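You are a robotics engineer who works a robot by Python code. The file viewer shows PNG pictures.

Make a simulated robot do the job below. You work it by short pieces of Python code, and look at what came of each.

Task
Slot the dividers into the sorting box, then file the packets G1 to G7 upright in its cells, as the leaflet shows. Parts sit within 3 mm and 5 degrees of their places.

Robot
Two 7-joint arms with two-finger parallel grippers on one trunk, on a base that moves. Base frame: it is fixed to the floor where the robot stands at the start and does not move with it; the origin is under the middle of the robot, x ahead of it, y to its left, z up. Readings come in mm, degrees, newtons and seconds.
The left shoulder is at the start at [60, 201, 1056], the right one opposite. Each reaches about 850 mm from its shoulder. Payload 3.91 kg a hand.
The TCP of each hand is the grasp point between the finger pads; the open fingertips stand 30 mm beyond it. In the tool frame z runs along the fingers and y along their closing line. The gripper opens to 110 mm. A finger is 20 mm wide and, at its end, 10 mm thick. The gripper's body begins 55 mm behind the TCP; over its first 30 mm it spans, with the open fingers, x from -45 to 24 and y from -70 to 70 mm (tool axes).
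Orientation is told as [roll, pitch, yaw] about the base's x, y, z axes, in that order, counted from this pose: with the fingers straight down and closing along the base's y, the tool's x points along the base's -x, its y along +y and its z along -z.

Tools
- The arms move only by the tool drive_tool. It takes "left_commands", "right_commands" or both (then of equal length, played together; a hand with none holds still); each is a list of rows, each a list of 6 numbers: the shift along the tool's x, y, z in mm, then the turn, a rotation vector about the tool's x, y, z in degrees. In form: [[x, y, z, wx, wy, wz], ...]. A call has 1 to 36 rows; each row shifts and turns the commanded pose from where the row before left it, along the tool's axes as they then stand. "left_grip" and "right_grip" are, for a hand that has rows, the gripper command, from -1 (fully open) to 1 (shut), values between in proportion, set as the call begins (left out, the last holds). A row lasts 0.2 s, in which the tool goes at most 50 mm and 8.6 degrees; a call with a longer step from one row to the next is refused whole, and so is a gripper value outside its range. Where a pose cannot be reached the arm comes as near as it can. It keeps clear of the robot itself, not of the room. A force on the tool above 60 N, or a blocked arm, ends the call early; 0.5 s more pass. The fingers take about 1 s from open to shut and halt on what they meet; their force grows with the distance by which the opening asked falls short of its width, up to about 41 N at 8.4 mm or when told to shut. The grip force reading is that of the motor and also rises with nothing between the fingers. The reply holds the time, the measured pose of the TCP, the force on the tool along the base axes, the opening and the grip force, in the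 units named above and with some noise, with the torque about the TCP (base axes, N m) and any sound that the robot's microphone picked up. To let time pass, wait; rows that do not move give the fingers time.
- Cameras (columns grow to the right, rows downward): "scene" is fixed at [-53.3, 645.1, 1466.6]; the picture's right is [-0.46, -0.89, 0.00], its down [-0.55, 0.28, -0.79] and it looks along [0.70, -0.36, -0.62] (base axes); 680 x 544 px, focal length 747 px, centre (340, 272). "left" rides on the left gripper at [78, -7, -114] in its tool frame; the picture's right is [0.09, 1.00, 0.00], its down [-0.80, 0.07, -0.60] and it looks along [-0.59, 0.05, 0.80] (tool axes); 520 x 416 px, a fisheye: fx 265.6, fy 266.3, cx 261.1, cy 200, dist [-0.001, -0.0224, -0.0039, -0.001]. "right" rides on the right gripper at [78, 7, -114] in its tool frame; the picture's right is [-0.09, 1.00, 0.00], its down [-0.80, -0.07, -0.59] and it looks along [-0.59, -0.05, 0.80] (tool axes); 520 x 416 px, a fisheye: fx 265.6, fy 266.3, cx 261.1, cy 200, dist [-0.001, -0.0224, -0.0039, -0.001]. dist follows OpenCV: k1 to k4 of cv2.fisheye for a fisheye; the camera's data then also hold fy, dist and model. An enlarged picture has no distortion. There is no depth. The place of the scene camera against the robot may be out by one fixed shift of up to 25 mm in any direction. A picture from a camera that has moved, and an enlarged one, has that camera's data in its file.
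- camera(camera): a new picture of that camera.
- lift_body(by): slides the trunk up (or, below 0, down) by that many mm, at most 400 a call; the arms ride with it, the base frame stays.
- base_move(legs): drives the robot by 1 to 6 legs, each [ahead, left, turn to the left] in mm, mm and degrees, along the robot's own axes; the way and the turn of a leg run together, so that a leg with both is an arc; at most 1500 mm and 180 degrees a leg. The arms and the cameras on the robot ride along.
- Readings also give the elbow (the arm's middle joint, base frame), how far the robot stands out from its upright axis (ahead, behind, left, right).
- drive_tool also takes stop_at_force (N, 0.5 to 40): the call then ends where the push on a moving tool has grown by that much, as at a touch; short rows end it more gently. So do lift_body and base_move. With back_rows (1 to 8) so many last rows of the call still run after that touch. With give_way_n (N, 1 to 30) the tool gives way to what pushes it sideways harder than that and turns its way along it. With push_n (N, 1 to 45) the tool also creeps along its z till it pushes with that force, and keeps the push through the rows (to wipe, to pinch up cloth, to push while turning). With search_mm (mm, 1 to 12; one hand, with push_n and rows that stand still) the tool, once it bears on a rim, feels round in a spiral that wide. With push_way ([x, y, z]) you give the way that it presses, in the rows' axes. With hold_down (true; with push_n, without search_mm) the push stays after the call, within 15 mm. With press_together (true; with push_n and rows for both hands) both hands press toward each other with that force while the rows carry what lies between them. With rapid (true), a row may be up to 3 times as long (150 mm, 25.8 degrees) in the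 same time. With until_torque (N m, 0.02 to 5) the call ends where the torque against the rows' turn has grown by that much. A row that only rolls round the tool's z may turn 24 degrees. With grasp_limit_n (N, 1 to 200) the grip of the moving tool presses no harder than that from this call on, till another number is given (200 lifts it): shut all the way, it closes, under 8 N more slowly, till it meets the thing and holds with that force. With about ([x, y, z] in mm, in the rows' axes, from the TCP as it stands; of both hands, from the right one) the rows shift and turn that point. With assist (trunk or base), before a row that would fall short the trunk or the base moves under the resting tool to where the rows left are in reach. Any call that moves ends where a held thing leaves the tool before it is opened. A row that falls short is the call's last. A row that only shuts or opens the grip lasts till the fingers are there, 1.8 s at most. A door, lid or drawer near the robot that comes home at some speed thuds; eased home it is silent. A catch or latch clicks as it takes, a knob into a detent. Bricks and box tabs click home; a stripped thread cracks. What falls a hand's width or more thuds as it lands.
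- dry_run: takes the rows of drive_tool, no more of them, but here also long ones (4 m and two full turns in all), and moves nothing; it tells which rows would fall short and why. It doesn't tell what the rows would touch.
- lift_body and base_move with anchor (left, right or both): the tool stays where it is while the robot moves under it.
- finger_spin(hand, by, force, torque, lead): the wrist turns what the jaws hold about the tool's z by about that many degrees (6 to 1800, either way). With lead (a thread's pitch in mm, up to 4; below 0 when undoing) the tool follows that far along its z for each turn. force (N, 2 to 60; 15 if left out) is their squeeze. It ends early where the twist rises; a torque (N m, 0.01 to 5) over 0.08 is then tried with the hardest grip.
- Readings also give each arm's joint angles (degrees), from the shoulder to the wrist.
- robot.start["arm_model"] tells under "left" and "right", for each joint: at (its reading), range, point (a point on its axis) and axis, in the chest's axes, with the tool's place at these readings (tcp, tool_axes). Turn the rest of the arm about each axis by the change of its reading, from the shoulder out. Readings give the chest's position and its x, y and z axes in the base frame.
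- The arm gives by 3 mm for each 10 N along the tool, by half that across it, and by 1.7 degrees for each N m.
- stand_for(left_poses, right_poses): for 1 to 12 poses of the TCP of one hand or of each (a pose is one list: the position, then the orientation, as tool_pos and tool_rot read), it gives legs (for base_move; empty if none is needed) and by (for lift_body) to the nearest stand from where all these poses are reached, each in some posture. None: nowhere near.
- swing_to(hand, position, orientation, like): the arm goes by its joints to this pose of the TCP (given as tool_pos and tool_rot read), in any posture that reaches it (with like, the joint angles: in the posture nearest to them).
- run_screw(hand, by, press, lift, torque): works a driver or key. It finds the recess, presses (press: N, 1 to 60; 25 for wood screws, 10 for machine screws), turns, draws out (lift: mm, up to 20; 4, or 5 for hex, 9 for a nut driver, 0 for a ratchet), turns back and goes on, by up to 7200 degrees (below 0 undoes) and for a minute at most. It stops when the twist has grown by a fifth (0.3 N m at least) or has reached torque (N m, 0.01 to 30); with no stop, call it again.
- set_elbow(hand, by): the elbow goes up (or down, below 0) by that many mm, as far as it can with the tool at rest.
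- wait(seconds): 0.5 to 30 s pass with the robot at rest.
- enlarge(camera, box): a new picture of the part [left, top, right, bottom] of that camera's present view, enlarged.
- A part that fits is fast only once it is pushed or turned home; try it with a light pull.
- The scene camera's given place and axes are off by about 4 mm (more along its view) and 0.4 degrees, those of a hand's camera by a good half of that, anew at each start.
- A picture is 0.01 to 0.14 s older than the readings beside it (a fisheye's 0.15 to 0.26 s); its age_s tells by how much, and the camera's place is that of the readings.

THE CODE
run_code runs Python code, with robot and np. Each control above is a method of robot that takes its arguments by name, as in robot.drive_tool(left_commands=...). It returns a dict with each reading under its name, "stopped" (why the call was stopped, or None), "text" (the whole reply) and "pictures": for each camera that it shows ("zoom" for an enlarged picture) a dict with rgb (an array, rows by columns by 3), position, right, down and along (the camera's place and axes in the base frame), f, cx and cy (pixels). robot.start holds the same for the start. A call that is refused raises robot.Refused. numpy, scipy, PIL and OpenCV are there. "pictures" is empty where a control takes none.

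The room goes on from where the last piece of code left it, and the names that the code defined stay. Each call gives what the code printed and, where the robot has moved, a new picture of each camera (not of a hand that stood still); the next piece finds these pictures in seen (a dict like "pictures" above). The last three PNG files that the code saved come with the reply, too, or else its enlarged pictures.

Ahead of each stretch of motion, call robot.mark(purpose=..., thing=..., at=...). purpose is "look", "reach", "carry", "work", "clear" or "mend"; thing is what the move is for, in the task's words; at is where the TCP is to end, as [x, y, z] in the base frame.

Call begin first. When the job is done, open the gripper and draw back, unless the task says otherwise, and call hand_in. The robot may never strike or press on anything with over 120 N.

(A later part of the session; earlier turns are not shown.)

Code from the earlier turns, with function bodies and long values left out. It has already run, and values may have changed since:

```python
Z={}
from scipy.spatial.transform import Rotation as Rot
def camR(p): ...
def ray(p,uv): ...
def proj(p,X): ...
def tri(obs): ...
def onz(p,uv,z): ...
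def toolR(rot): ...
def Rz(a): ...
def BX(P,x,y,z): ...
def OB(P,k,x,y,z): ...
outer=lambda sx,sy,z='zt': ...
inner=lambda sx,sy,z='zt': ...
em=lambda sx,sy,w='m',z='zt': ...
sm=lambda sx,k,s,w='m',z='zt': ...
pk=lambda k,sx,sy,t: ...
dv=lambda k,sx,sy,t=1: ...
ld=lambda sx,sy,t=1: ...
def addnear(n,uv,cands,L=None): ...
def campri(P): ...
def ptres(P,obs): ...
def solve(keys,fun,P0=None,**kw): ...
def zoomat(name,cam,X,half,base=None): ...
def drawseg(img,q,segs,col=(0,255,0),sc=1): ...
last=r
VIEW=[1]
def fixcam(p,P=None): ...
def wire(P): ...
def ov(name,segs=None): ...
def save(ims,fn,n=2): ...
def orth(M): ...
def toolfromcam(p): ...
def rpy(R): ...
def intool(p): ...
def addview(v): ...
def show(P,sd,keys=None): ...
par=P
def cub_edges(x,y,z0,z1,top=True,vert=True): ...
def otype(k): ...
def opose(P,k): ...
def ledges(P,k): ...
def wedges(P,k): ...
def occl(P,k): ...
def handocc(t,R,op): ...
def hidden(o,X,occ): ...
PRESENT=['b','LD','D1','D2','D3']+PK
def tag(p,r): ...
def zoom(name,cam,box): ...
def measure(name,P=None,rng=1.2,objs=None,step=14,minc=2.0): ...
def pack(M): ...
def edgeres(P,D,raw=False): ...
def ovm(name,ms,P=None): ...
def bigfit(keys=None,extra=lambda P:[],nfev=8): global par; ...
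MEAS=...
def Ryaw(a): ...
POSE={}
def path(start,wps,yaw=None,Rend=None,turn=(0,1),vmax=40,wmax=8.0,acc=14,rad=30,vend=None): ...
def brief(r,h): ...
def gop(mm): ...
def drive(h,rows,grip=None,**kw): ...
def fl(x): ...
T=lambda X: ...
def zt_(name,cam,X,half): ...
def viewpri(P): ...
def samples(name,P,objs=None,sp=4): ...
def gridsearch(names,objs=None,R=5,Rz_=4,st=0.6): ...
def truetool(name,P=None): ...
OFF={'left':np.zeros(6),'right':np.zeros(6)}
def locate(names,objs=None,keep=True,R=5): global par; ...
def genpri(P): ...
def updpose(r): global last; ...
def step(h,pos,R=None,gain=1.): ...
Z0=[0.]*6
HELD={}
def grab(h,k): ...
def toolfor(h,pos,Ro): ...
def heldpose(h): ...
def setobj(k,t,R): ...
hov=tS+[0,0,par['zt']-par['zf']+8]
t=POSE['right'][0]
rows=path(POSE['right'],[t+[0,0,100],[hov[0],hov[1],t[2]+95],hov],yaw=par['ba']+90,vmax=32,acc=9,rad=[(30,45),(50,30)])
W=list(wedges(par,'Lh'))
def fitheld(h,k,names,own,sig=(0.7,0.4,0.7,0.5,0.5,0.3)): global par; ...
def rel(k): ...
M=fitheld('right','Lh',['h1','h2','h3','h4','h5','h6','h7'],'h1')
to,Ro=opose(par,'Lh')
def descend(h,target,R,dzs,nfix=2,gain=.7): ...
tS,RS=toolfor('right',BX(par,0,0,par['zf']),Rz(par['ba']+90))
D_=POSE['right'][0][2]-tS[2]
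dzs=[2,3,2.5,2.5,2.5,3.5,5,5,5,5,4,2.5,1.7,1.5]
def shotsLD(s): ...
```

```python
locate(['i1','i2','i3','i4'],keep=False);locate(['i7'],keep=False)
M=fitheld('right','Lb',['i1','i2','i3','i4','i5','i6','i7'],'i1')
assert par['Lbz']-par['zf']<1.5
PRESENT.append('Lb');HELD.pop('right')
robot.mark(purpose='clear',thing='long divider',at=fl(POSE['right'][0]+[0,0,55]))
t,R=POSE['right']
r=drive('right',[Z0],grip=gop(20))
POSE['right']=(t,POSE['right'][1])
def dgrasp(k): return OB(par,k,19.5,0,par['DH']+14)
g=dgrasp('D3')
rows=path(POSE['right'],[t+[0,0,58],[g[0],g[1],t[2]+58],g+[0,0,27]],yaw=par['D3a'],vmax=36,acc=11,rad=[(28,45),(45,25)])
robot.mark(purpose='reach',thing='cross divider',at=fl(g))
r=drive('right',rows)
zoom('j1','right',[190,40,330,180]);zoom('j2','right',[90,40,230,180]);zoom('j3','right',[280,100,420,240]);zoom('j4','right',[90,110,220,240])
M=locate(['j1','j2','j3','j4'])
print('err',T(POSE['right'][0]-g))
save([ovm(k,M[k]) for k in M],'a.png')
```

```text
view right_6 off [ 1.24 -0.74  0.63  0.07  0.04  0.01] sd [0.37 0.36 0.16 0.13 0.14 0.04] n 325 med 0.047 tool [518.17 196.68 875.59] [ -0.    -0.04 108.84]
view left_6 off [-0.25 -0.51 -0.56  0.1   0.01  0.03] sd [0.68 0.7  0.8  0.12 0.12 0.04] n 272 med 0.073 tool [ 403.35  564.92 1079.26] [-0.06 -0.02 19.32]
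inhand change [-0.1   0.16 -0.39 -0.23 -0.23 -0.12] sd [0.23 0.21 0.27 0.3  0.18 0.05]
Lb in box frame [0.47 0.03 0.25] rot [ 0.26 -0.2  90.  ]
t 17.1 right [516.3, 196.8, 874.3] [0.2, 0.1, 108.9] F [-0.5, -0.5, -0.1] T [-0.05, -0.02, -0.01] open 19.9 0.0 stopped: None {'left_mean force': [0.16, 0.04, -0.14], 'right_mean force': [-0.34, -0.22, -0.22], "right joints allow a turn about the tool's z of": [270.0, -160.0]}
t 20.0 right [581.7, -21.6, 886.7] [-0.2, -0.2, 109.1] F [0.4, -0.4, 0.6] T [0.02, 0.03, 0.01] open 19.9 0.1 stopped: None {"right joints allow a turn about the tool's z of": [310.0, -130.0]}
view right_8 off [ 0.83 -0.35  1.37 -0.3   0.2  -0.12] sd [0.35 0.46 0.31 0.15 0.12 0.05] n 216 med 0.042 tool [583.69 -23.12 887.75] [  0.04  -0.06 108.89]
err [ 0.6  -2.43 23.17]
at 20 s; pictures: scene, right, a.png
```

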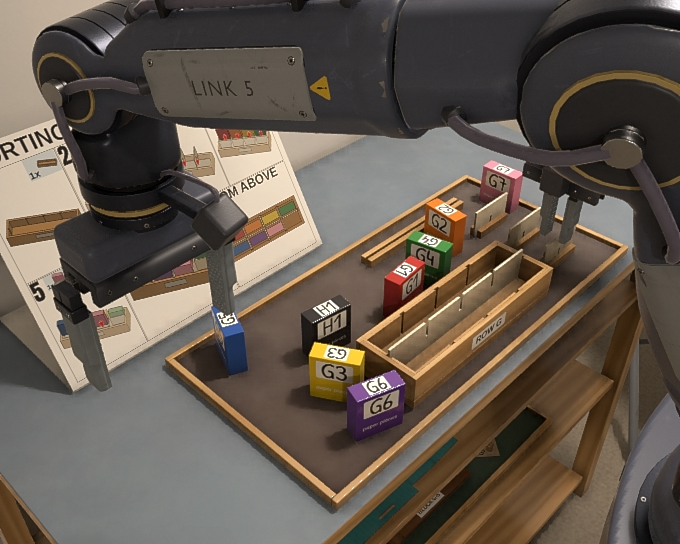

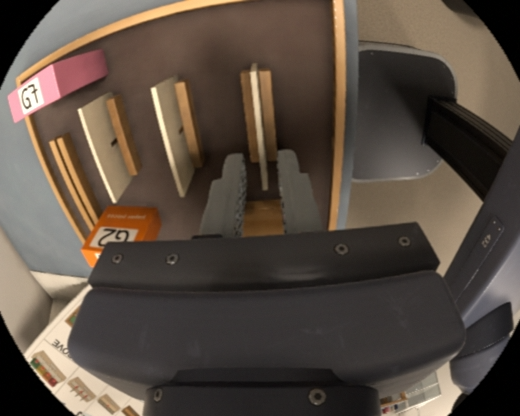

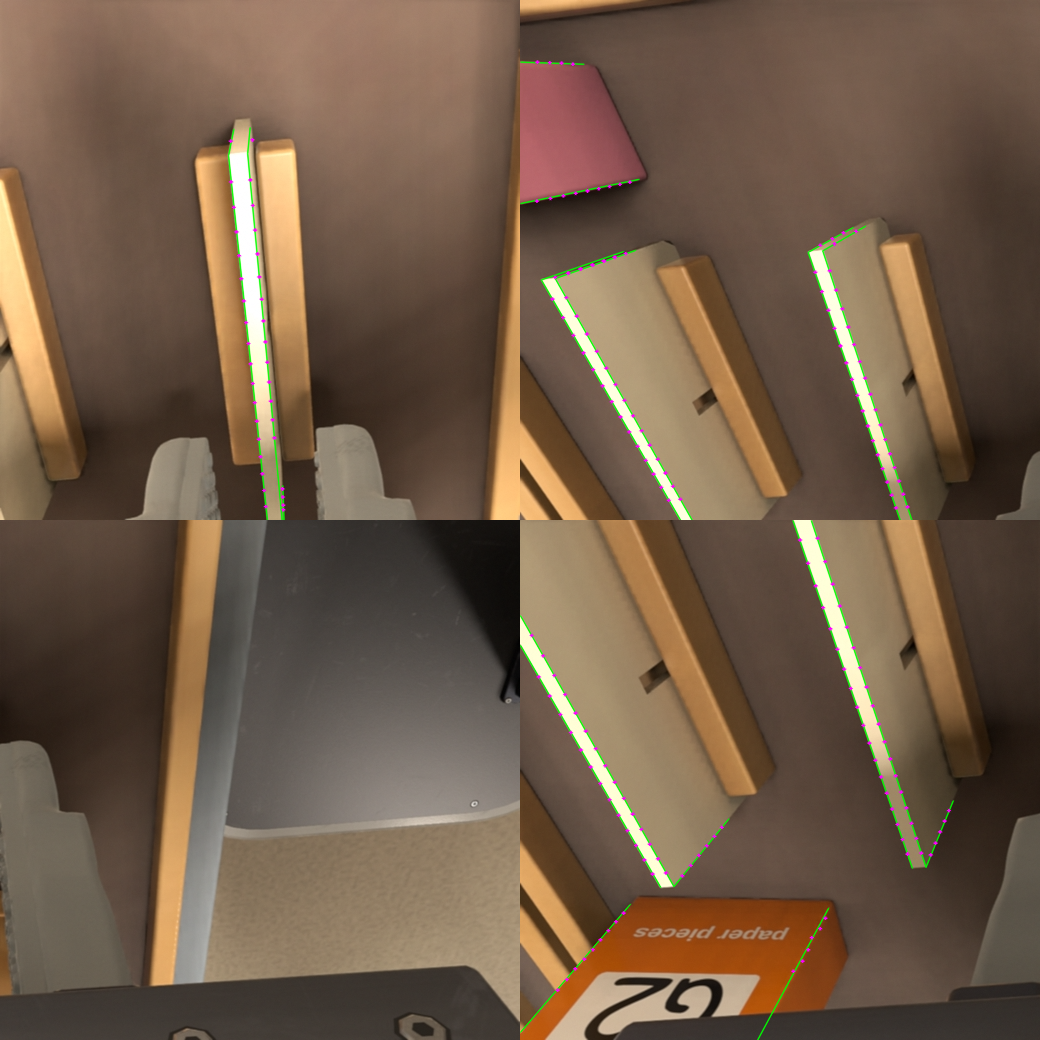

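```python
TILES=[[200,60,320,180],[120,5,260,145],[250,5,390,145],[120,105,260,245],[255,105,395,245],[25,60,155,190],[365,60,495,190]]
def tiles(h):
    ns=[]
    for i,b in enumerate(TILES):
        n='%s%d_%d'%(h[0],VIEW[0],i);zoom(n,h,b);ns.append(n)
    return ns
def godown(h,g,R,dzs):
    D_=POSE[h][0][2]-g[2];dzs=np.array(dzs,float);return descend(h,g,R,dzs/dzs.sum()*D_,nfix=2)
ns=tiles('right');M=locate(ns,R=2)
r=drive('right',godown('right',g,Ryaw(par['D3a']),[5,9,7,3]))
r=drive('right',[Z0],grip=1)
ns=tiles('right');M=locate(ns,R=3,keep=False,objs=[k for k in PRESENT if k!='D3']);print('err',T(POSE['right'][0]-g))
grab('right','D3')
M=fitheld('right','Dh',ns,ns[0])
save([ovm(k,M[k]) for k in (ns[0],ns[1],ns[3],ns[5])],'a.png')
```

```text
view right_8 off [ 0.92 -0.33  1.44 -0.3   0.24 -0.12] sd [0.28 0.4  0.26 0.13 0.1  0.04] n 301 med 0.047 tool [583.7  -23.11 887.83] [  0.08  -0.07 108.89]
t 21.0 right [580.1, -18.7, 863.4] [-0.5, 0.2, 109.4] F [-0.5, -0.4, 0.3] T [0.01, 0.0, 0.0] open 19.9 0.0 stopped: None {"right joints allow a turn about the tool's z of": [310.0, -130.0]}
t 21.8 right [580.4, -18.9, 863.9] [-0.5, 0.2, 109.4] F [-0.6, -0.4, -0.3] T [0.0, 0.0, 0.0] open 1.8 41.4 stopped: None {'left_mean force': [0.08, 0.13, -0.1], 'right_mean force': [0.06, -0.22, 0.22], "right joints allow a turn about the tool's z of": [310.0, -130.0]}
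view right_10 off [ 1.37 -0.68  0.58 -0.03  0.13 -0.16] sd [0.29 0.38 0.35 0.14 0.11 0.07] n 176 med 0.044 tool [581.95 -20.25 865.27] [ -0.35   0.11 109.29]
err [-0.1   0.85  0.7 ]
in hand [20.24  0.32 60.22] [-0.35 -0.11  0.14]
inhand change [ 0.16  0.04 -0.08 -0.25 -0.02 -0.09] sd [0.24 0.39 0.69 0.34 0.47 0.15]
Dh in box frame [ -10.23 -225.16  -13.69] rot [ 0.25  0.04 90.06]
at 22 s; pictures: scene, right, a.png
```

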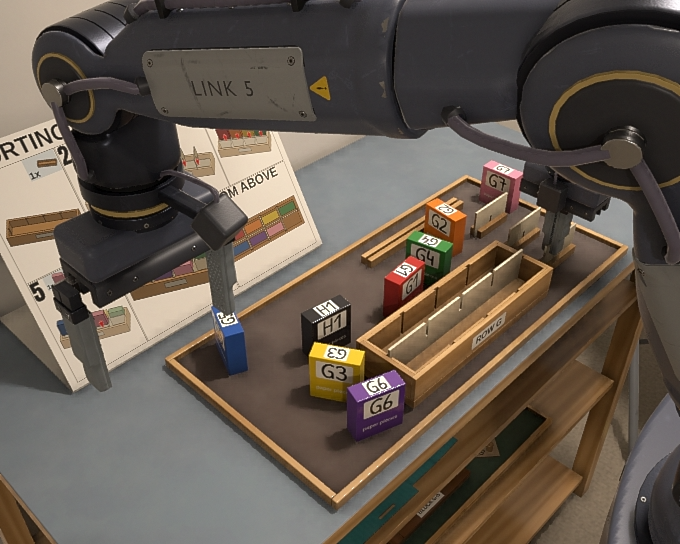

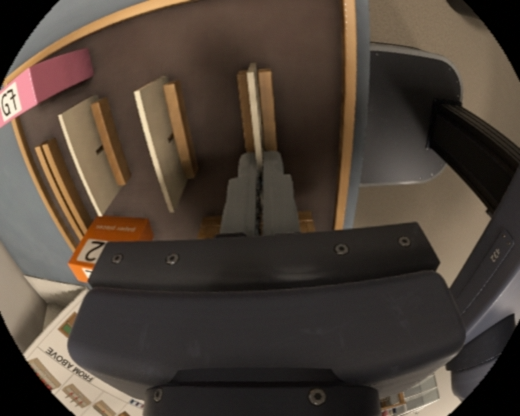

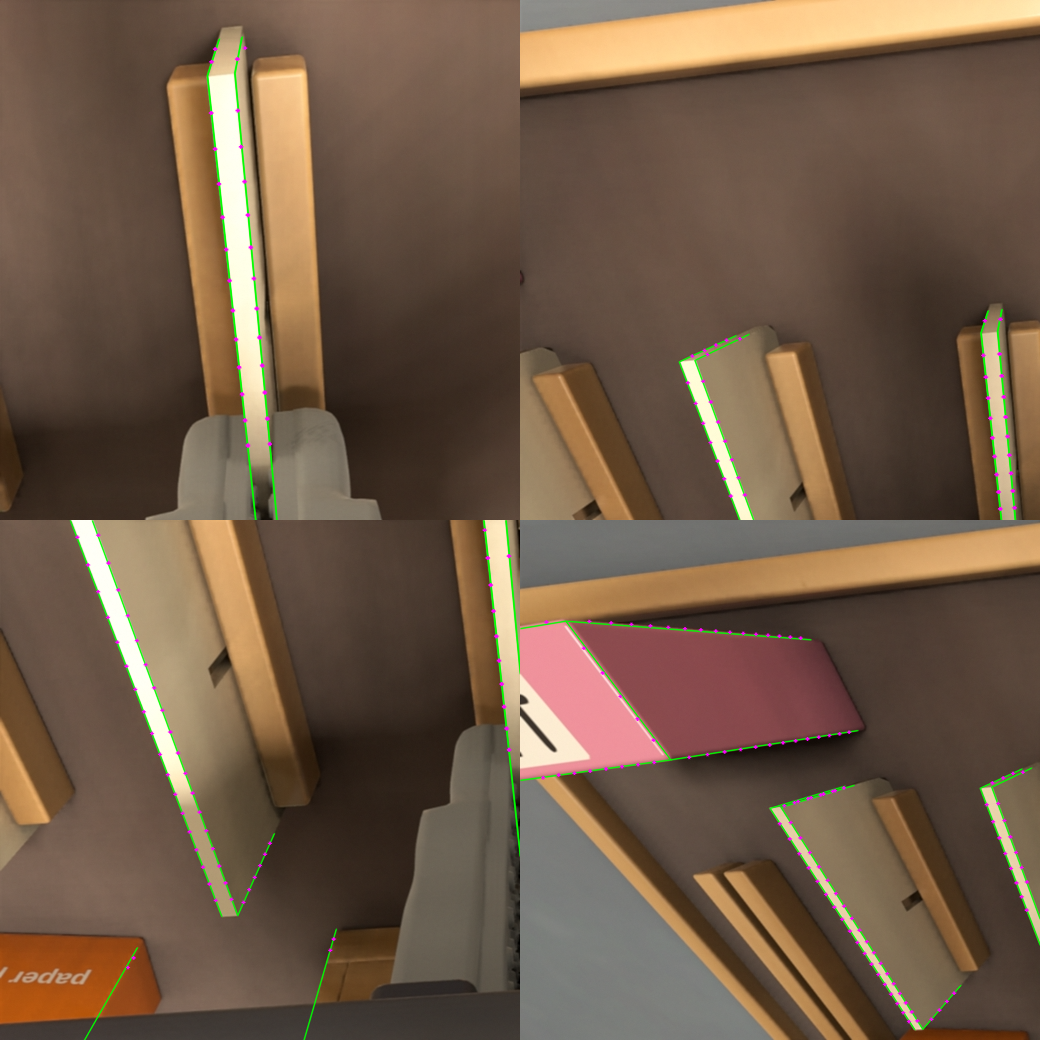

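```python
def carrydiv(j,lift=82):
    tS,RS=toolfor('right',BX(par,0,j*par['p'],par['zf']),Rz(par['ba']));hov=tS+[0,0,par['LH']+8];t=POSE['right'][0]
    rows=path(POSE['right'],[t+[0,0,lift],[hov[0],hov[1],t[2]+lift+4],hov],Rend=RS,turn=(lift-15,-12),vmax=34,acc=11,vend=8,rad=[(20,30),(45,18)])
    robot.mark(purpose='carry',thing='cross divider',at=fl(tS))
    drive('right',rows);return lookheld('right','Dh',BX(par,0,j*par['p'],875))
def lookheld(h,k,X,pic=True):
    ns=tiles(h);setobj(k,*heldpose(h))
    for n in ns: Z[n]['objs'].append(k)
    locate(ns,R=4,keep=False,objs=PRESENT)
    s='s%d'%VIEW[0];zt_(s,'scene',X,55)
    M=fitheld(h,k,ns+[s],ns[0])
    if pic: save([ovm(n,M[n]) for n in (ns[0],ns[1],ns[2],s)],'a.png')
    return M
M=carrydiv(1)
```

```text
t 25.7 right [520.0, 249.1, 931.7] [-0.4, -0.1, 19.2] F [0.0, -0.6, -1.0] T [0.0, 0.02, 0.01] open 1.8 41.1 stopped: None {"right joints allow a turn about the tool's z of": [170.0, -240.0]}
view right_11 off [ 0.94  0.87  3.4  -0.32  0.3  -0.17] sd [0.21 0.19 0.12 0.04 0.06 0.02] n 953 med 0.101 tool [520.77 247.46 934.6 ] [-0.55  0.27 19.02]
inhand change [-0.2   0.01 -0.55  0.04 -0.04 -0.16] sd [0.25 0.23 0.18 0.31 0.33 0.15]
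Dh in box frame [-0.75 68.17 55.98] rot [0.02 0.09 0.01]
at 26 s; pictures: scene, right, a.png
```

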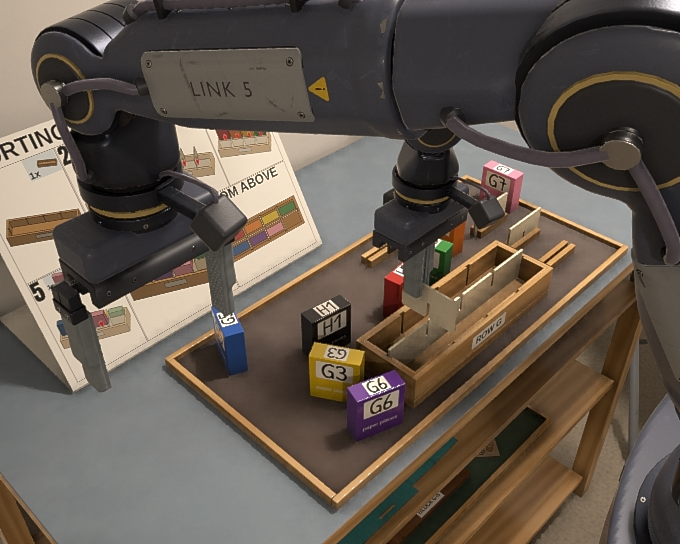

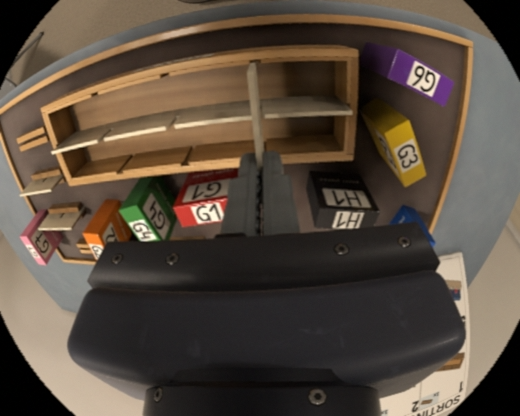

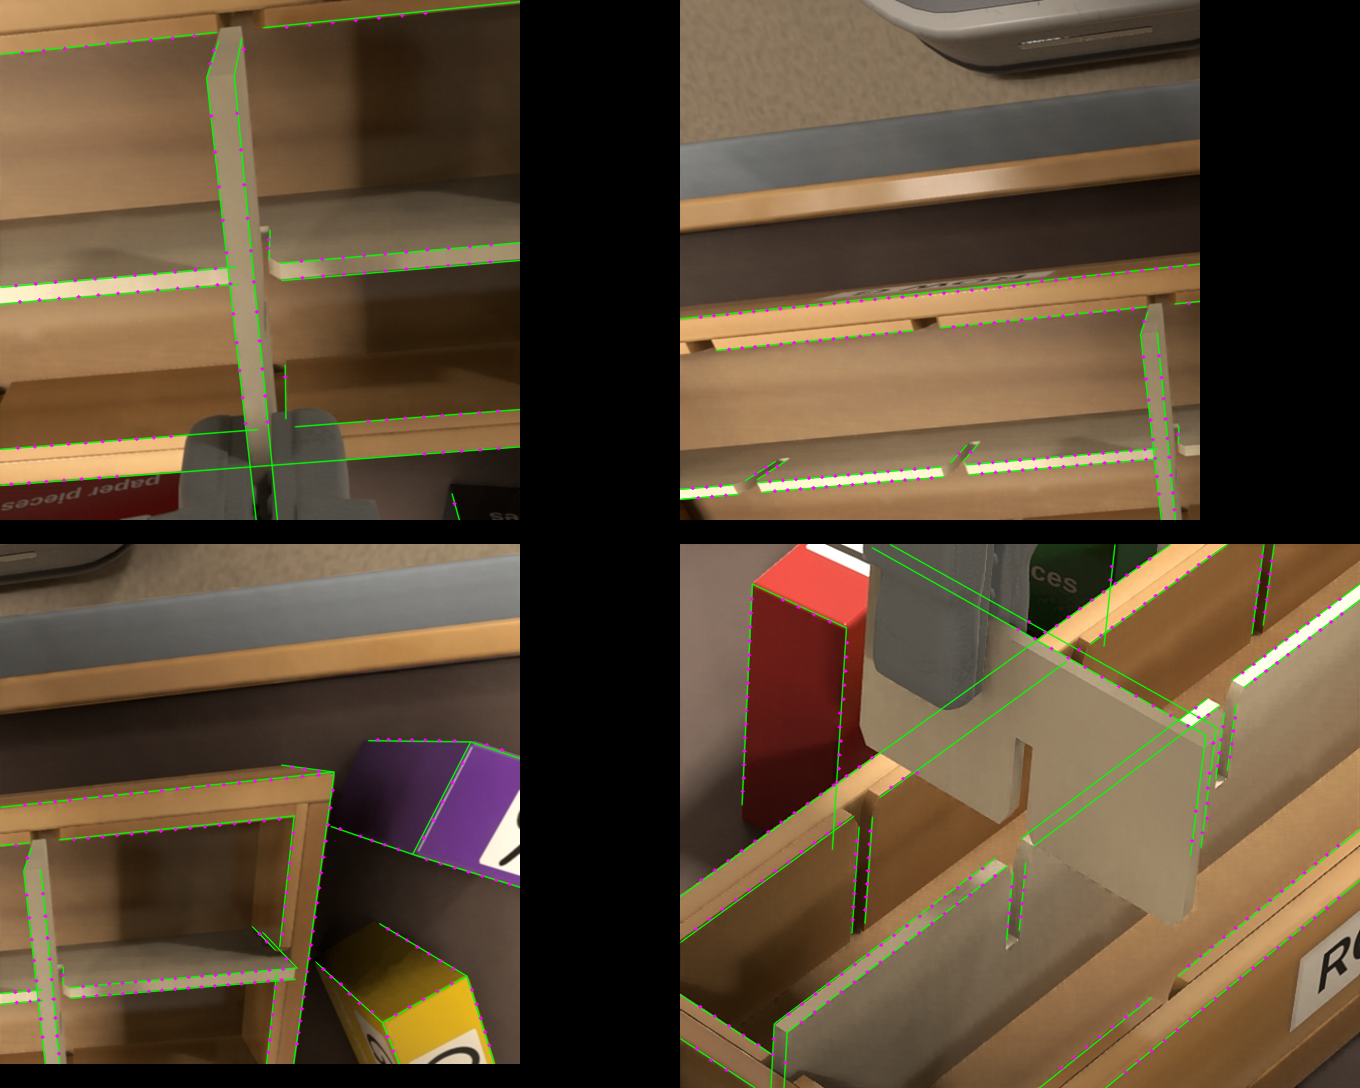

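```python
def refit(M,free,h='right',own=None,sig=None):
    global par
    names=list(M);vs=sorted(set(Z[n]['view'] for n in names if Z[n]['cam']!='scene'));vk=[v+'_%d'%i for v in vs for i in range(6)];P0=dict(par)
    sg=lambda q:(sig or {}).get(q,{'x':1,'y':1,'z':.5,'r':.5,'p':.3,'a':.5}[q[-1]])
    for rng in(0.9,0.7):
        M={n:measure(n,rng=rng) for n in names};D=pack(M)
        par,sd=solve(free+vk,lambda P:np.r_[edgeres(P,D),[P[q]/(3 if q[-1] in '012' else .2) for q in vk],[(P[q]-P0[q])/sg(q) for q in free]],max_nfev=8)
    print('med %.3f'%np.median(np.abs(edgeres(par,D,True))),' '.join('%s%+.2f'%(q,par[q]-P0[q]) for q in free))
    POSE[h]=truetool(own or names[0]);return M
K=lambda k,s='xyzrpa':[k+c for c in s]
def rehold(h,k):
    t,R=POSE[h];to,Ro=opose(par,k);HELD[h]=(HELD[h][0],R.T@(to-t),R.T@Ro)
M=refit(M,K('b','xya')+K('Lb')+K('Dh'));rehold('right','Dh');rel('Dh');rel('Lb')
def insertdiv(j):
    tS,RS=toolfor('right',BX(par,0,j*par['p'],par['zf']),Rz(par['ba']));D_=POSE['right'][0][2]-tS[2];gap=D_-par['LH']
    dzs=[gap*.35,gap*.4,gap*.25,3,3.5,3.5,3,3,4,5,5,5,4.5,3.3,2.2,1.5]
    print(D_,sum(dzs))
    return drive('right',descend('right',tS,RS,dzs),stop_at_force=6)
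r=insertdiv(1)
M=lookheld('right','Dh',BX(par,0,68,855))
```

```text
med 0.060 bx+0.13 by+0.13 ba-0.08 Lbx+0.35 Lby-0.31 Lbz-0.26 Lbr-0.23 Lbp+0.14 Lba-0.05 Dhx+0.24 Dhy-0.17 Dhz-0.14 Dhr-0.10 Dhp-0.05 Dha+0.08
Dh in box frame [-0.84 67.85 55.84] rot [-0.07  0.04  0.17]
Lb in box frame [ 0.54 -0.47 -0.01] rot [ 0.02 -0.06 90.03]
55.827870263334944 56.88055083150313
t 28.6 right [521.3, 249.7, 898.2] [-0.5, 0.3, 19.4] F [0.3, -0.2, -0.4] T [-0.02, 0.02, -0.02] open 1.8 41.4 stopped: stopped in row 12 (right hand): the force on the tool changed by as much as was asked; the commanded pose now lies on the row's line, as far along as the tool got {"right joints allow a turn about the tool's z of": [170.0, -240.0], 'stopped in row 12 (right hand)': "the force on the tool changed by as much as was asked; the commanded pose now lies on the row's line, as far along as the tool got"}
view right_12 off [ 0.17  0.03  0.21  0.12  0.11 -0.08] sd [0.17 0.16 0.1  0.04 0.06 0.02] n 832 med 0.070 tool [521.98 248.6  898.05] [-0.52  0.46 19.13]
inhand change [-0.31 -0.14  1.28  0.14 -0.05  0.04] sd [0.25 0.22 0.18 0.28 0.33 0.15]
Dh in box frame [ 0.78 68.46 18.06] rot [-0.23  0.39  0.26]
at 29 s; pictures: scene, right, a.png
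```

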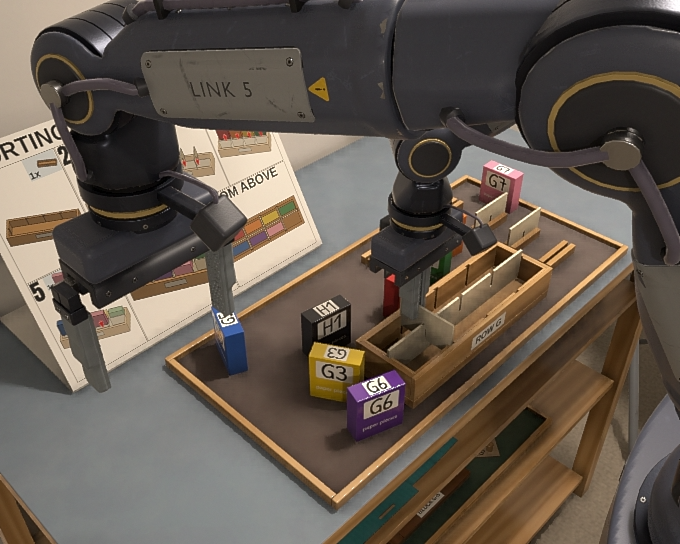

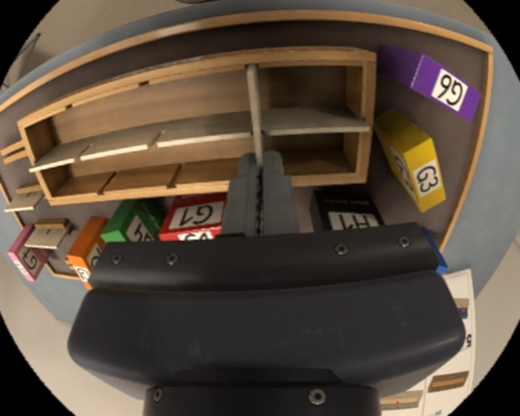

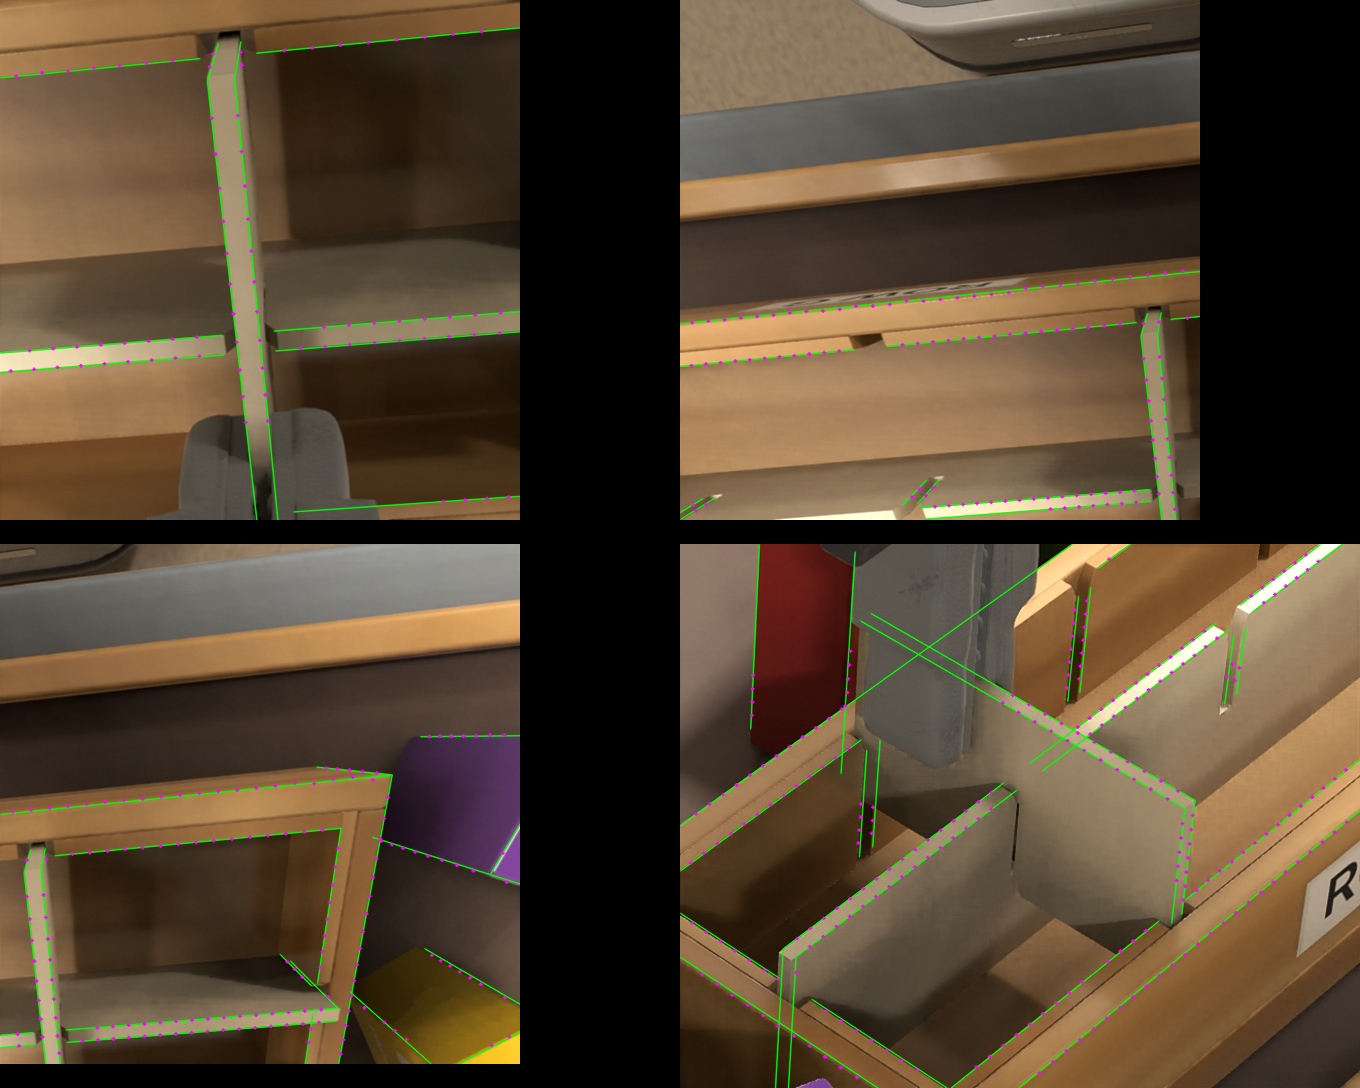

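```python
tS,RS=toolfor('right',BX(par,0.2,67.8,par['zf']),Rz(par['ba']))
r=drive('right',descend('right',tS,RS,[2.5,4,4.5,4,2.8,1.7],gain=.5),stop_at_force=10)
M=lookheld('right','Dh',BX(par,0,68,855))
```

```text
t 30.2 right [520.5, 248.3, 878.7] [-0.2, 0.0, 19.1] F [1.0, 1.4, 1.5] T [0.04, 0.02, -0.07] open 1.8 41.0 stopped: None {"right joints allow a turn about the tool's z of": [170.0, -250.0]}
view right_13 off [ 1.56  0.17  1.32 -0.05  0.54 -0.12] sd [0.17 0.14 0.1  0.04 0.07 0.02] n 728 med 0.153 tool [521.43 247.37 879.54] [-0.16  0.52 19.13]
inhand change [ 0.01 -0.03  0.42 -0.03 -0.15  0.03] sd [0.29 0.28 0.18 0.36 0.36 0.16]
Dh in box frame [-0.16 67.91 -0.94] rot [0.11 0.21 0.22]
at 30 s; pictures: scene, right, a.png
```

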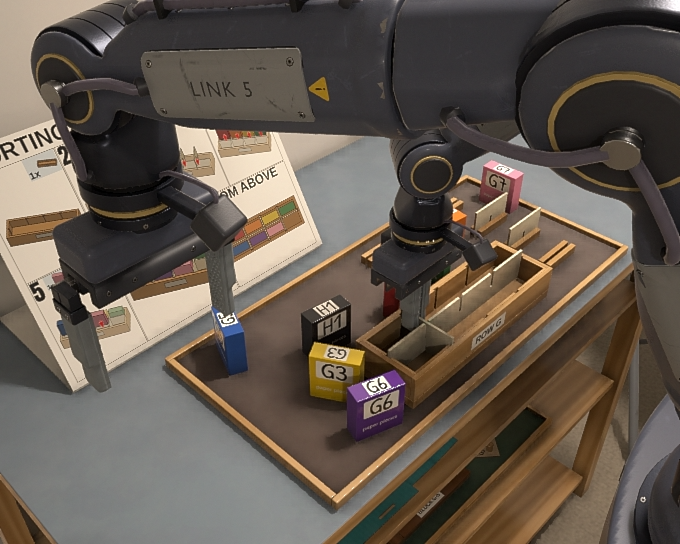

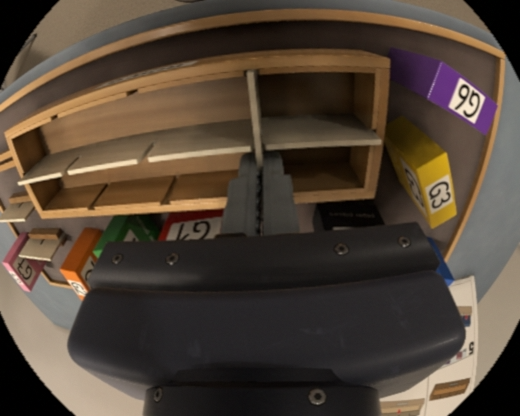

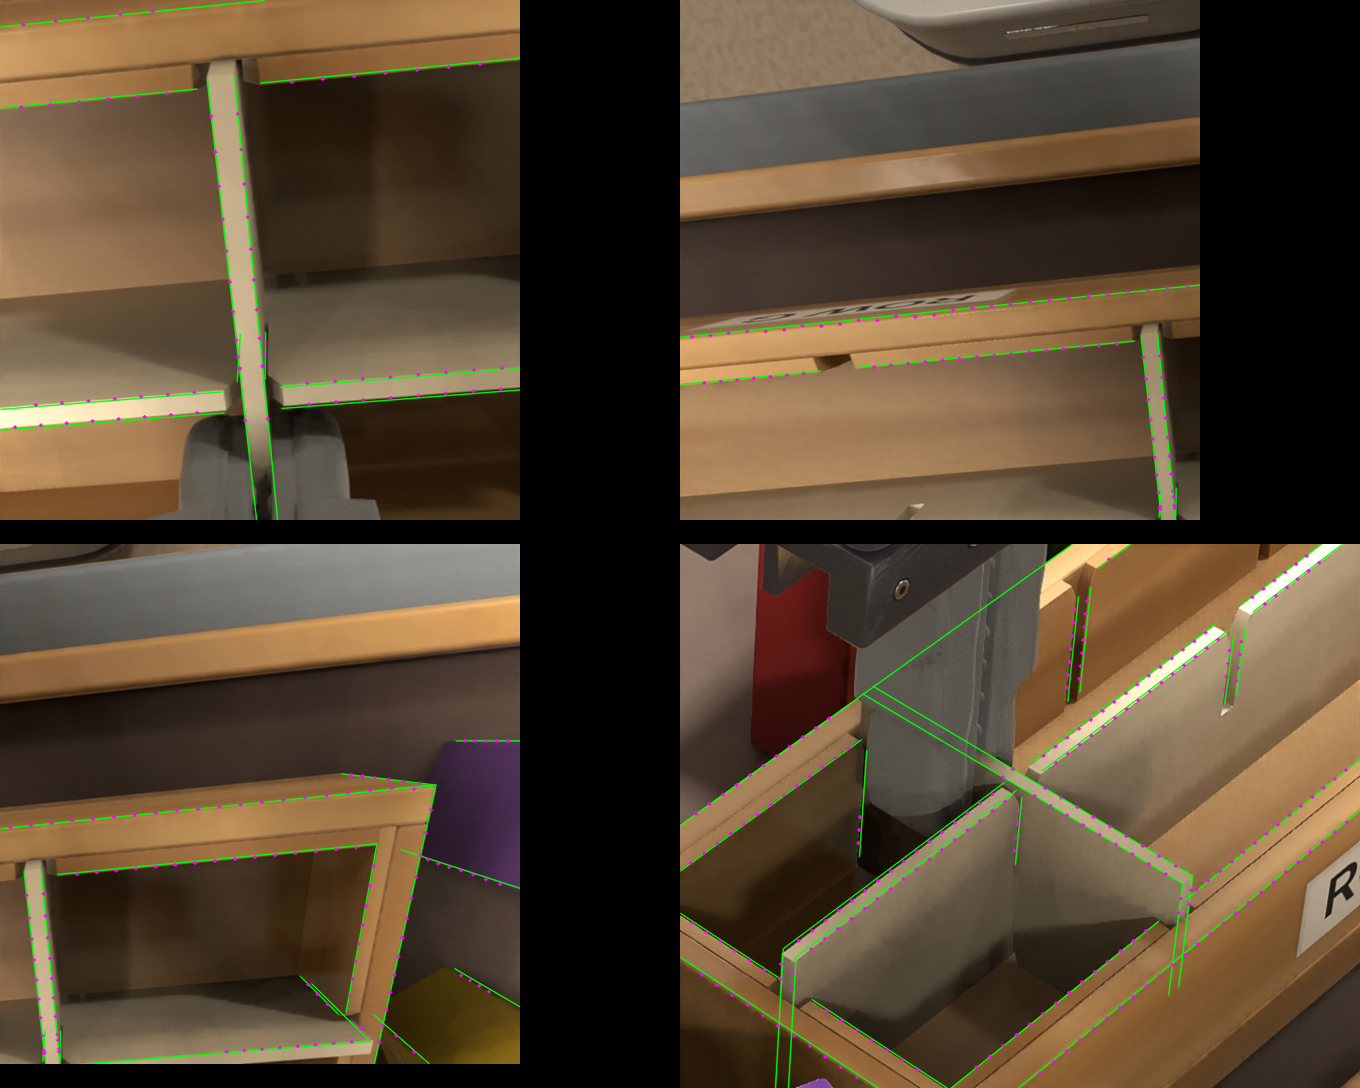

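```python
M=refit(M,K('b','xya')+K('Lb')+K('Dh'));rel('Dh');rel('Lb')
def placed(h,kh,k):
    setobj(k,*opose(par,kh));PRESENT.append(k);HELD.pop(h)
def letgo(h,thing,op,up):
    t=POSE[h][0];robot.mark(purpose='clear',thing=thing,at=fl(t+[0,0,up]));drive(h,[Z0],grip=gop(op));POSE[h]=(t,POSE[h][1])
def fetchdiv(k):
    t=POSE['right'][0];g=dgrasp(k)
    rows=path(POSE['right'],[t+[0,0,52],[g[0],g[1],t[2]+52],g+[0,0,27]],yaw=par[k+'a'],turn=(28,-10),vmax=36,acc=11,rad=[(26,45),(45,25)])
    robot.mark(purpose='reach',thing='cross divider',at=fl(g));drive('right',rows)
    ns=tiles('right');M=locate(ns,R=4);e=T(POSE['right'][0]-g);print('err',e);assert np.abs(e[:2]).max()<5 and last['stopped'] is None
    drive('right',godown('right',g,Ryaw(par[k+'a']),[5,9,7,3]));assert last['stopped'] is None and abs(last['right_force'][2])<3
    drive('right',[Z0],grip=1)
    ns=tiles('right');M=locate(ns,R=3,keep=False);print('err',T(POSE['right'][0]-g))
    for n in ns: Z[n]['objs'].remove(k)
    grab('right',k)
    M=fitheld('right','Dh',ns,ns[0])
    save([ovm(n,M[n]) for n in (ns[0],ns[1],ns[3],ns[4])],'a.png')
placed('right','Dh','Dleft');letgo('right','cross divider',20,50);fetchdiv('D2')
```

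```text
med 0.049 bx-0.02 by+0.56 ba+0.06 Lbx-0.34 Lby+0.86 Lbz-0.24 Lbr-0.14 Lbp-0.00 Lba+0.17 Dhx-0.75 Dhy+0.50 Dhz+0.86 Dhr-0.17 Dhp+0.02 Dha-0.01
Dh in box frame [-0.79 68.09 -0.08] rot [-0.06  0.23  0.15]
Lb in box frame [ 0.34 -0.08 -0.25] rot [-0.11 -0.06 90.13]
t 31.0 right [520.0, 248.3, 877.5] [-0.3, 0.1, 19.1] F [0.3, 0.7, -0.4] T [0.02, 0.01, 0.01] open 20.1 0.0 stopped: None {'left_mean force': [-0.22, 0.29, 0.08], 'right_mean force': [0.46, 0.41, 0.99], "right joints allow a turn about the tool's z of": [170.0, -250.0]}
t 34.7 right [637.1, -3.4, 891.0] [0.0, 0.1, 109.0] F [0.2, 0.0, 0.6] T [-0.01, -0.02, -0.01] open 20.1 0.0 stopped: None {"right joints allow a turn about the tool's z of": [310.0, -130.0]}
view right_15 off [ 2.31 -0.66  3.19  0.04  0.09 -0.01] sd [0.35 0.42 0.25 0.14 0.13 0.04] n 285 med 0.046 tool [638.3   -3.16 894.17] [  0.14   0.01 108.98]
err [-1.28 -1.44 29.59]
t 35.9 right [637.7, -1.2, 862.6] [-0.1, -0.2, 108.9] F [0.5, 0.7, 0.3] T [-0.01, 0.01, 0.0] open 20.1 0.1 stopped: None {"right joints allow a turn about the tool's z of": [310.0, -130.0]}
t 36.7 right [638.0, -1.3, 863.0] [-0.1, -0.2, 108.9] F [1.0, 0.0, 0.8] T [-0.01, -0.03, 0.0] open 1.6 40.6 stopped: None {'left_mean force': [-0.03, 0.29, -0.1], 'right_mean force': [-0.02, -0.05, -0.12], "right joints allow a turn about the tool's z of": [310.0, -130.0]}
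view right_17 off [-0.48 -0.54 -0.28  0.19 -0.28 -0.23] sd [0.28 0.32 0.2  0.13 0.12 0.04] n 246 med 0.060 tool [638.81  -1.35 862.95] [ -0.47  -0.27 108.73]
err [-0.2   0.1  -1.63]
in hand [19.87  0.13 57.77] [-0.47  0.27 -0.4 ]
inhand change [-0.09 -0.12 -0.03  0.06  0.04  0.13] sd [0.26 0.4  0.72 0.34 0.46 0.16]
Dh in box frame [  50.2  -225.54  -14.76] rot [ 0.21  0.05 90.03]
at 37 s; pictures: scene, right, a.png
```

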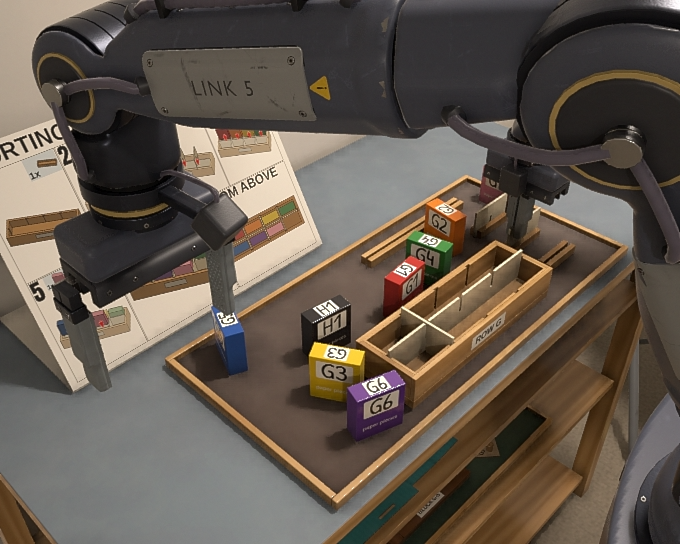

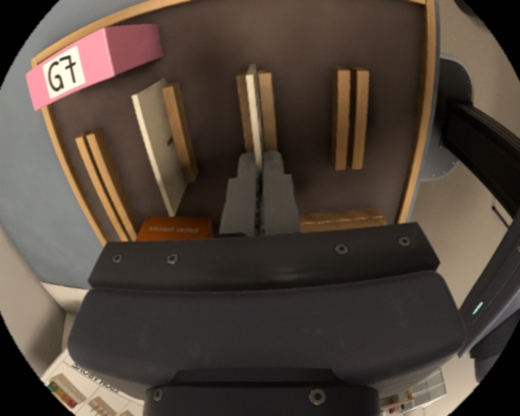

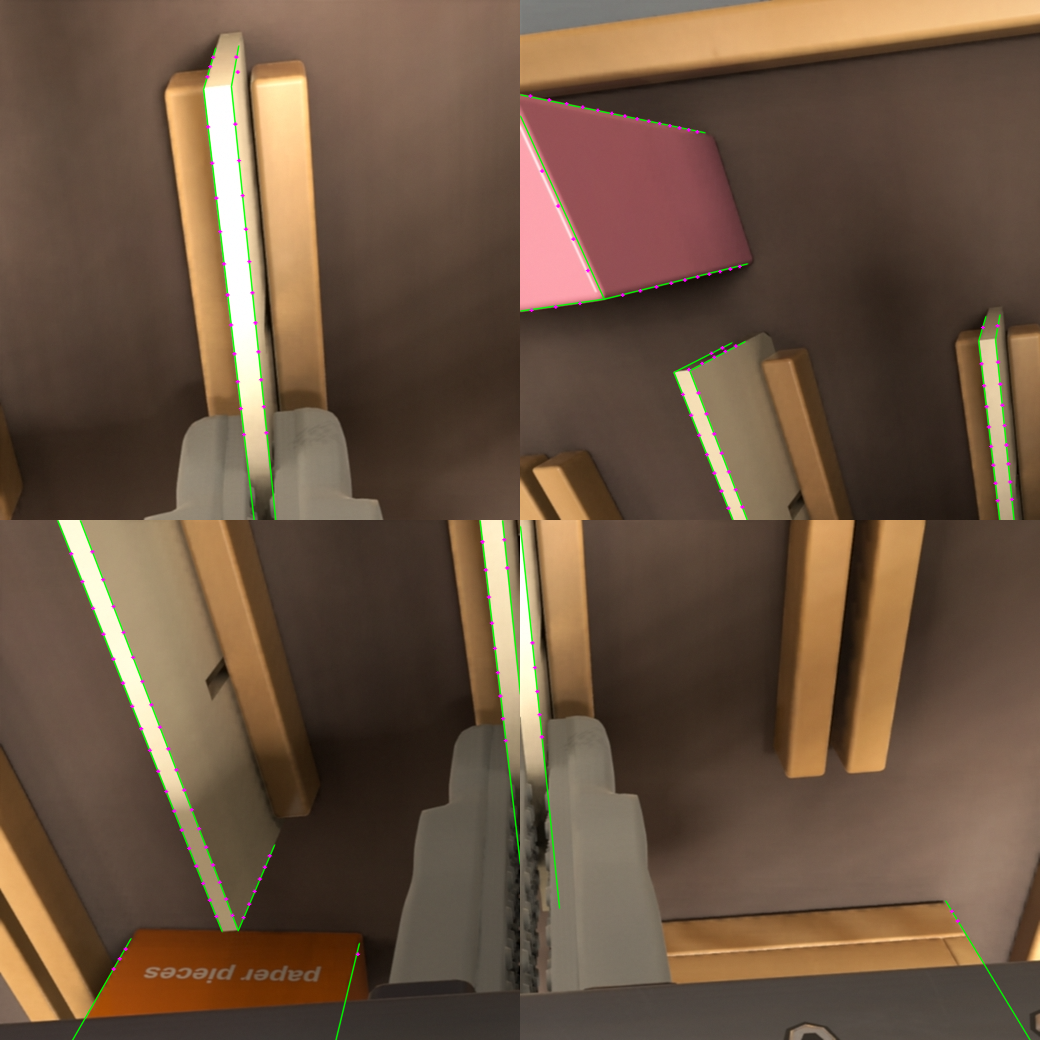

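```python
_locate=locate
def locate(names,objs=None,keep=False,R=4):
    h=Z[names[0]]['cam'];o=OFF[h].copy();M=_locate(names,objs=objs,keep=keep,R=R);OFF[h]=0.75*o+0.25*OFF[h];return M
OFF['right']=np.array([1.,-.2,1.,0,0,0])
M=carrydiv(0)
M=refit(M,K('b','xya')+K('Lb')+K('Dh')+K('Dleft'));rehold('right','Dh');rel('Dh');rel('Lb');rel('Dleft')
```

```text
t 40.7 right [541.1, 184.0, 929.4] [-0.6, -0.3, 18.9] F [-1.2, 0.9, -0.1] T [0.02, -0.01, -0.01] open 1.6 41.5 stopped: None {"right joints allow a turn about the tool's z of": [180.0, -240.0]}
view right_18 off [-0.5   3.3   1.84 -0.23 -0.06 -0.22] sd [0.2  0.16 0.09 0.04 0.06 0.01] n 1014 med 0.050 tool [541.43 184.84 931.05] [-0.71 -0.24 18.89]
inhand change [ 0.71  0.43  0.77 -0.4   0.    0.31] sd [0.23 0.21 0.16 0.28 0.3  0.11]
Dh in box frame [-1.85  1.49 53.33] rot [ 0.15  0.04 -0.23]
med 0.044 bx+0.07 by-0.08 ba+0.00 Lbx-0.15 Lby+0.04 Lbz+0.11 Lbr+0.09 Lbp+0.06 Lba-0.03 Dhx-0.06 Dhy+0.16 Dhz-0.28 Dhr+0.59 Dhp+0.07 Dha-0.02 Dleftx+0.38 Dlefty-0.21 Dleftz+0.04 Dleftr+0.07 Dleftp-0.09 Dlefta-0.03
Dh in box frame [-1.89  1.75 53.05] rot [ 0.75  0.12 -0.25]
Lb in box frame [ 0.17  0.11 -0.14] rot [-0.03  0.   90.1 ]
Dleft in box frame [-0.54 67.86 -0.04] rot [0.01 0.14 0.11]
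at 41 s; pictures: scene, right, a.png
```

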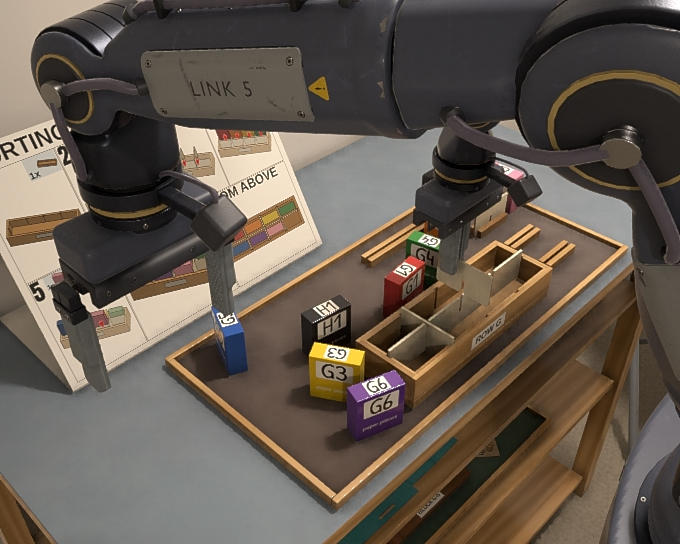

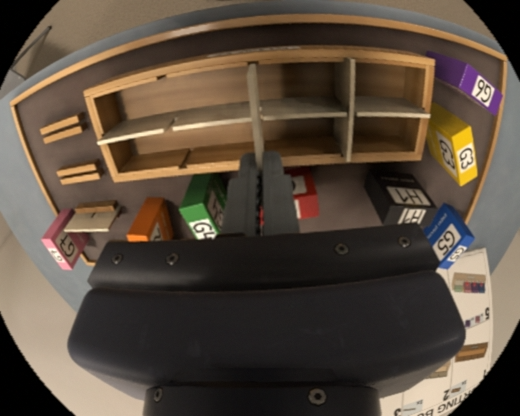

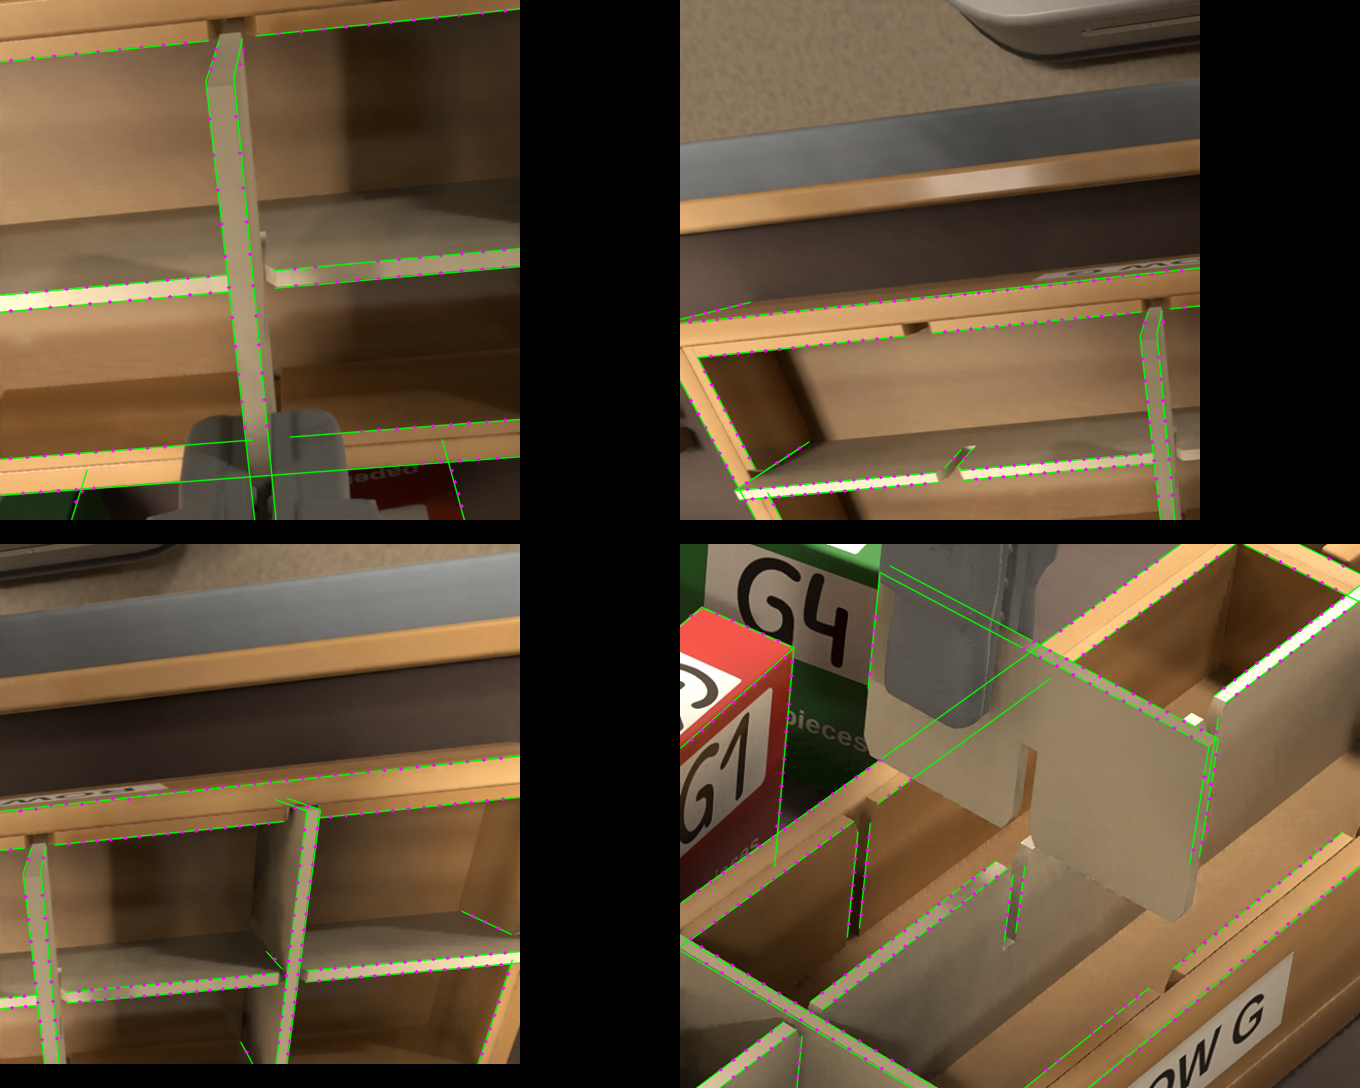

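```python
def insertdiv(j):
    tS,RS=toolfor('right',BX(par,-0.1,j*par['p'],par['zf']),Rz(par['ba']));D_=POSE['right'][0][2]-tS[2];gap=D_-par['LH']
    dzs=[gap*.3,gap*.35,gap*.35,3,3.5,3.5,3,3.5,4,3,2.5,3,4,4.5,4,3,1.7]
    print(D_,sum(dzs))
    return drive('right',descend('right',tS,RS,dzs,gain=.5),stop_at_force=10)
r=insertdiv(0)
M=lookheld('right','Dh',BX(par,0,0,855))
M=refit(M,K('b','xya')+K('Lb')+K('Dh')+K('Dleft'));rehold('right','Dh');rel('Dh');rel('Lb');rel('Dleft')
```

```text
53.01128655129901 53.763967119467196
t 44.3 right [543.1, 184.9, 876.4] [-1.4, -0.1, 19.0] F [-1.2, 0.0, 1.7] T [0.01, -0.02, 0.01] open 1.6 41.1 stopped: None {"right joints allow a turn about the tool's z of": [180.0, -240.0]}
view right_19 off [-0.13  1.11  2.2  -0.02  0.06 -0.1 ] sd [0.14 0.1  0.08 0.03 0.06 0.01] n 798 med 0.050 tool [543.52 184.48 878.38] [-1.31 -0.22 19.01]
inhand change [-0.42 -0.06  0.49  0.11 -0.01 -0.15] sd [0.28 0.27 0.16 0.33 0.34 0.15]
Dh in box frame [ 0.36  0.31 -0.04] rot [-0.06  0.19 -0.01]
med 0.035 bx-0.02 by+0.04 ba+0.02 Lbx-0.19 Lby+0.17 Lbz+0.04 Lbr+0.14 Lbp+0.04 Lba-0.02 Dhx+0.01 Dhy+0.00 Dhz+0.09 Dhr-0.14 Dhp-0.03 Dha+0.05 Dleftx-0.11 Dlefty+0.04 Dleftz+0.02 Dleftr+0.06 Dleftp-0.09 Dlefta+0.02
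Dh in box frame [0.38 0.26 0.05] rot [-0.2   0.16  0.02]
Lb in box frame [ 0.05  0.28 -0.1 ] rot [ 0.12  0.05 90.06]
Dleft in box frame [-0.61 67.89 -0.02] rot [0.07 0.05 0.11]
at 44 s; pictures: scene, right, a.png
```

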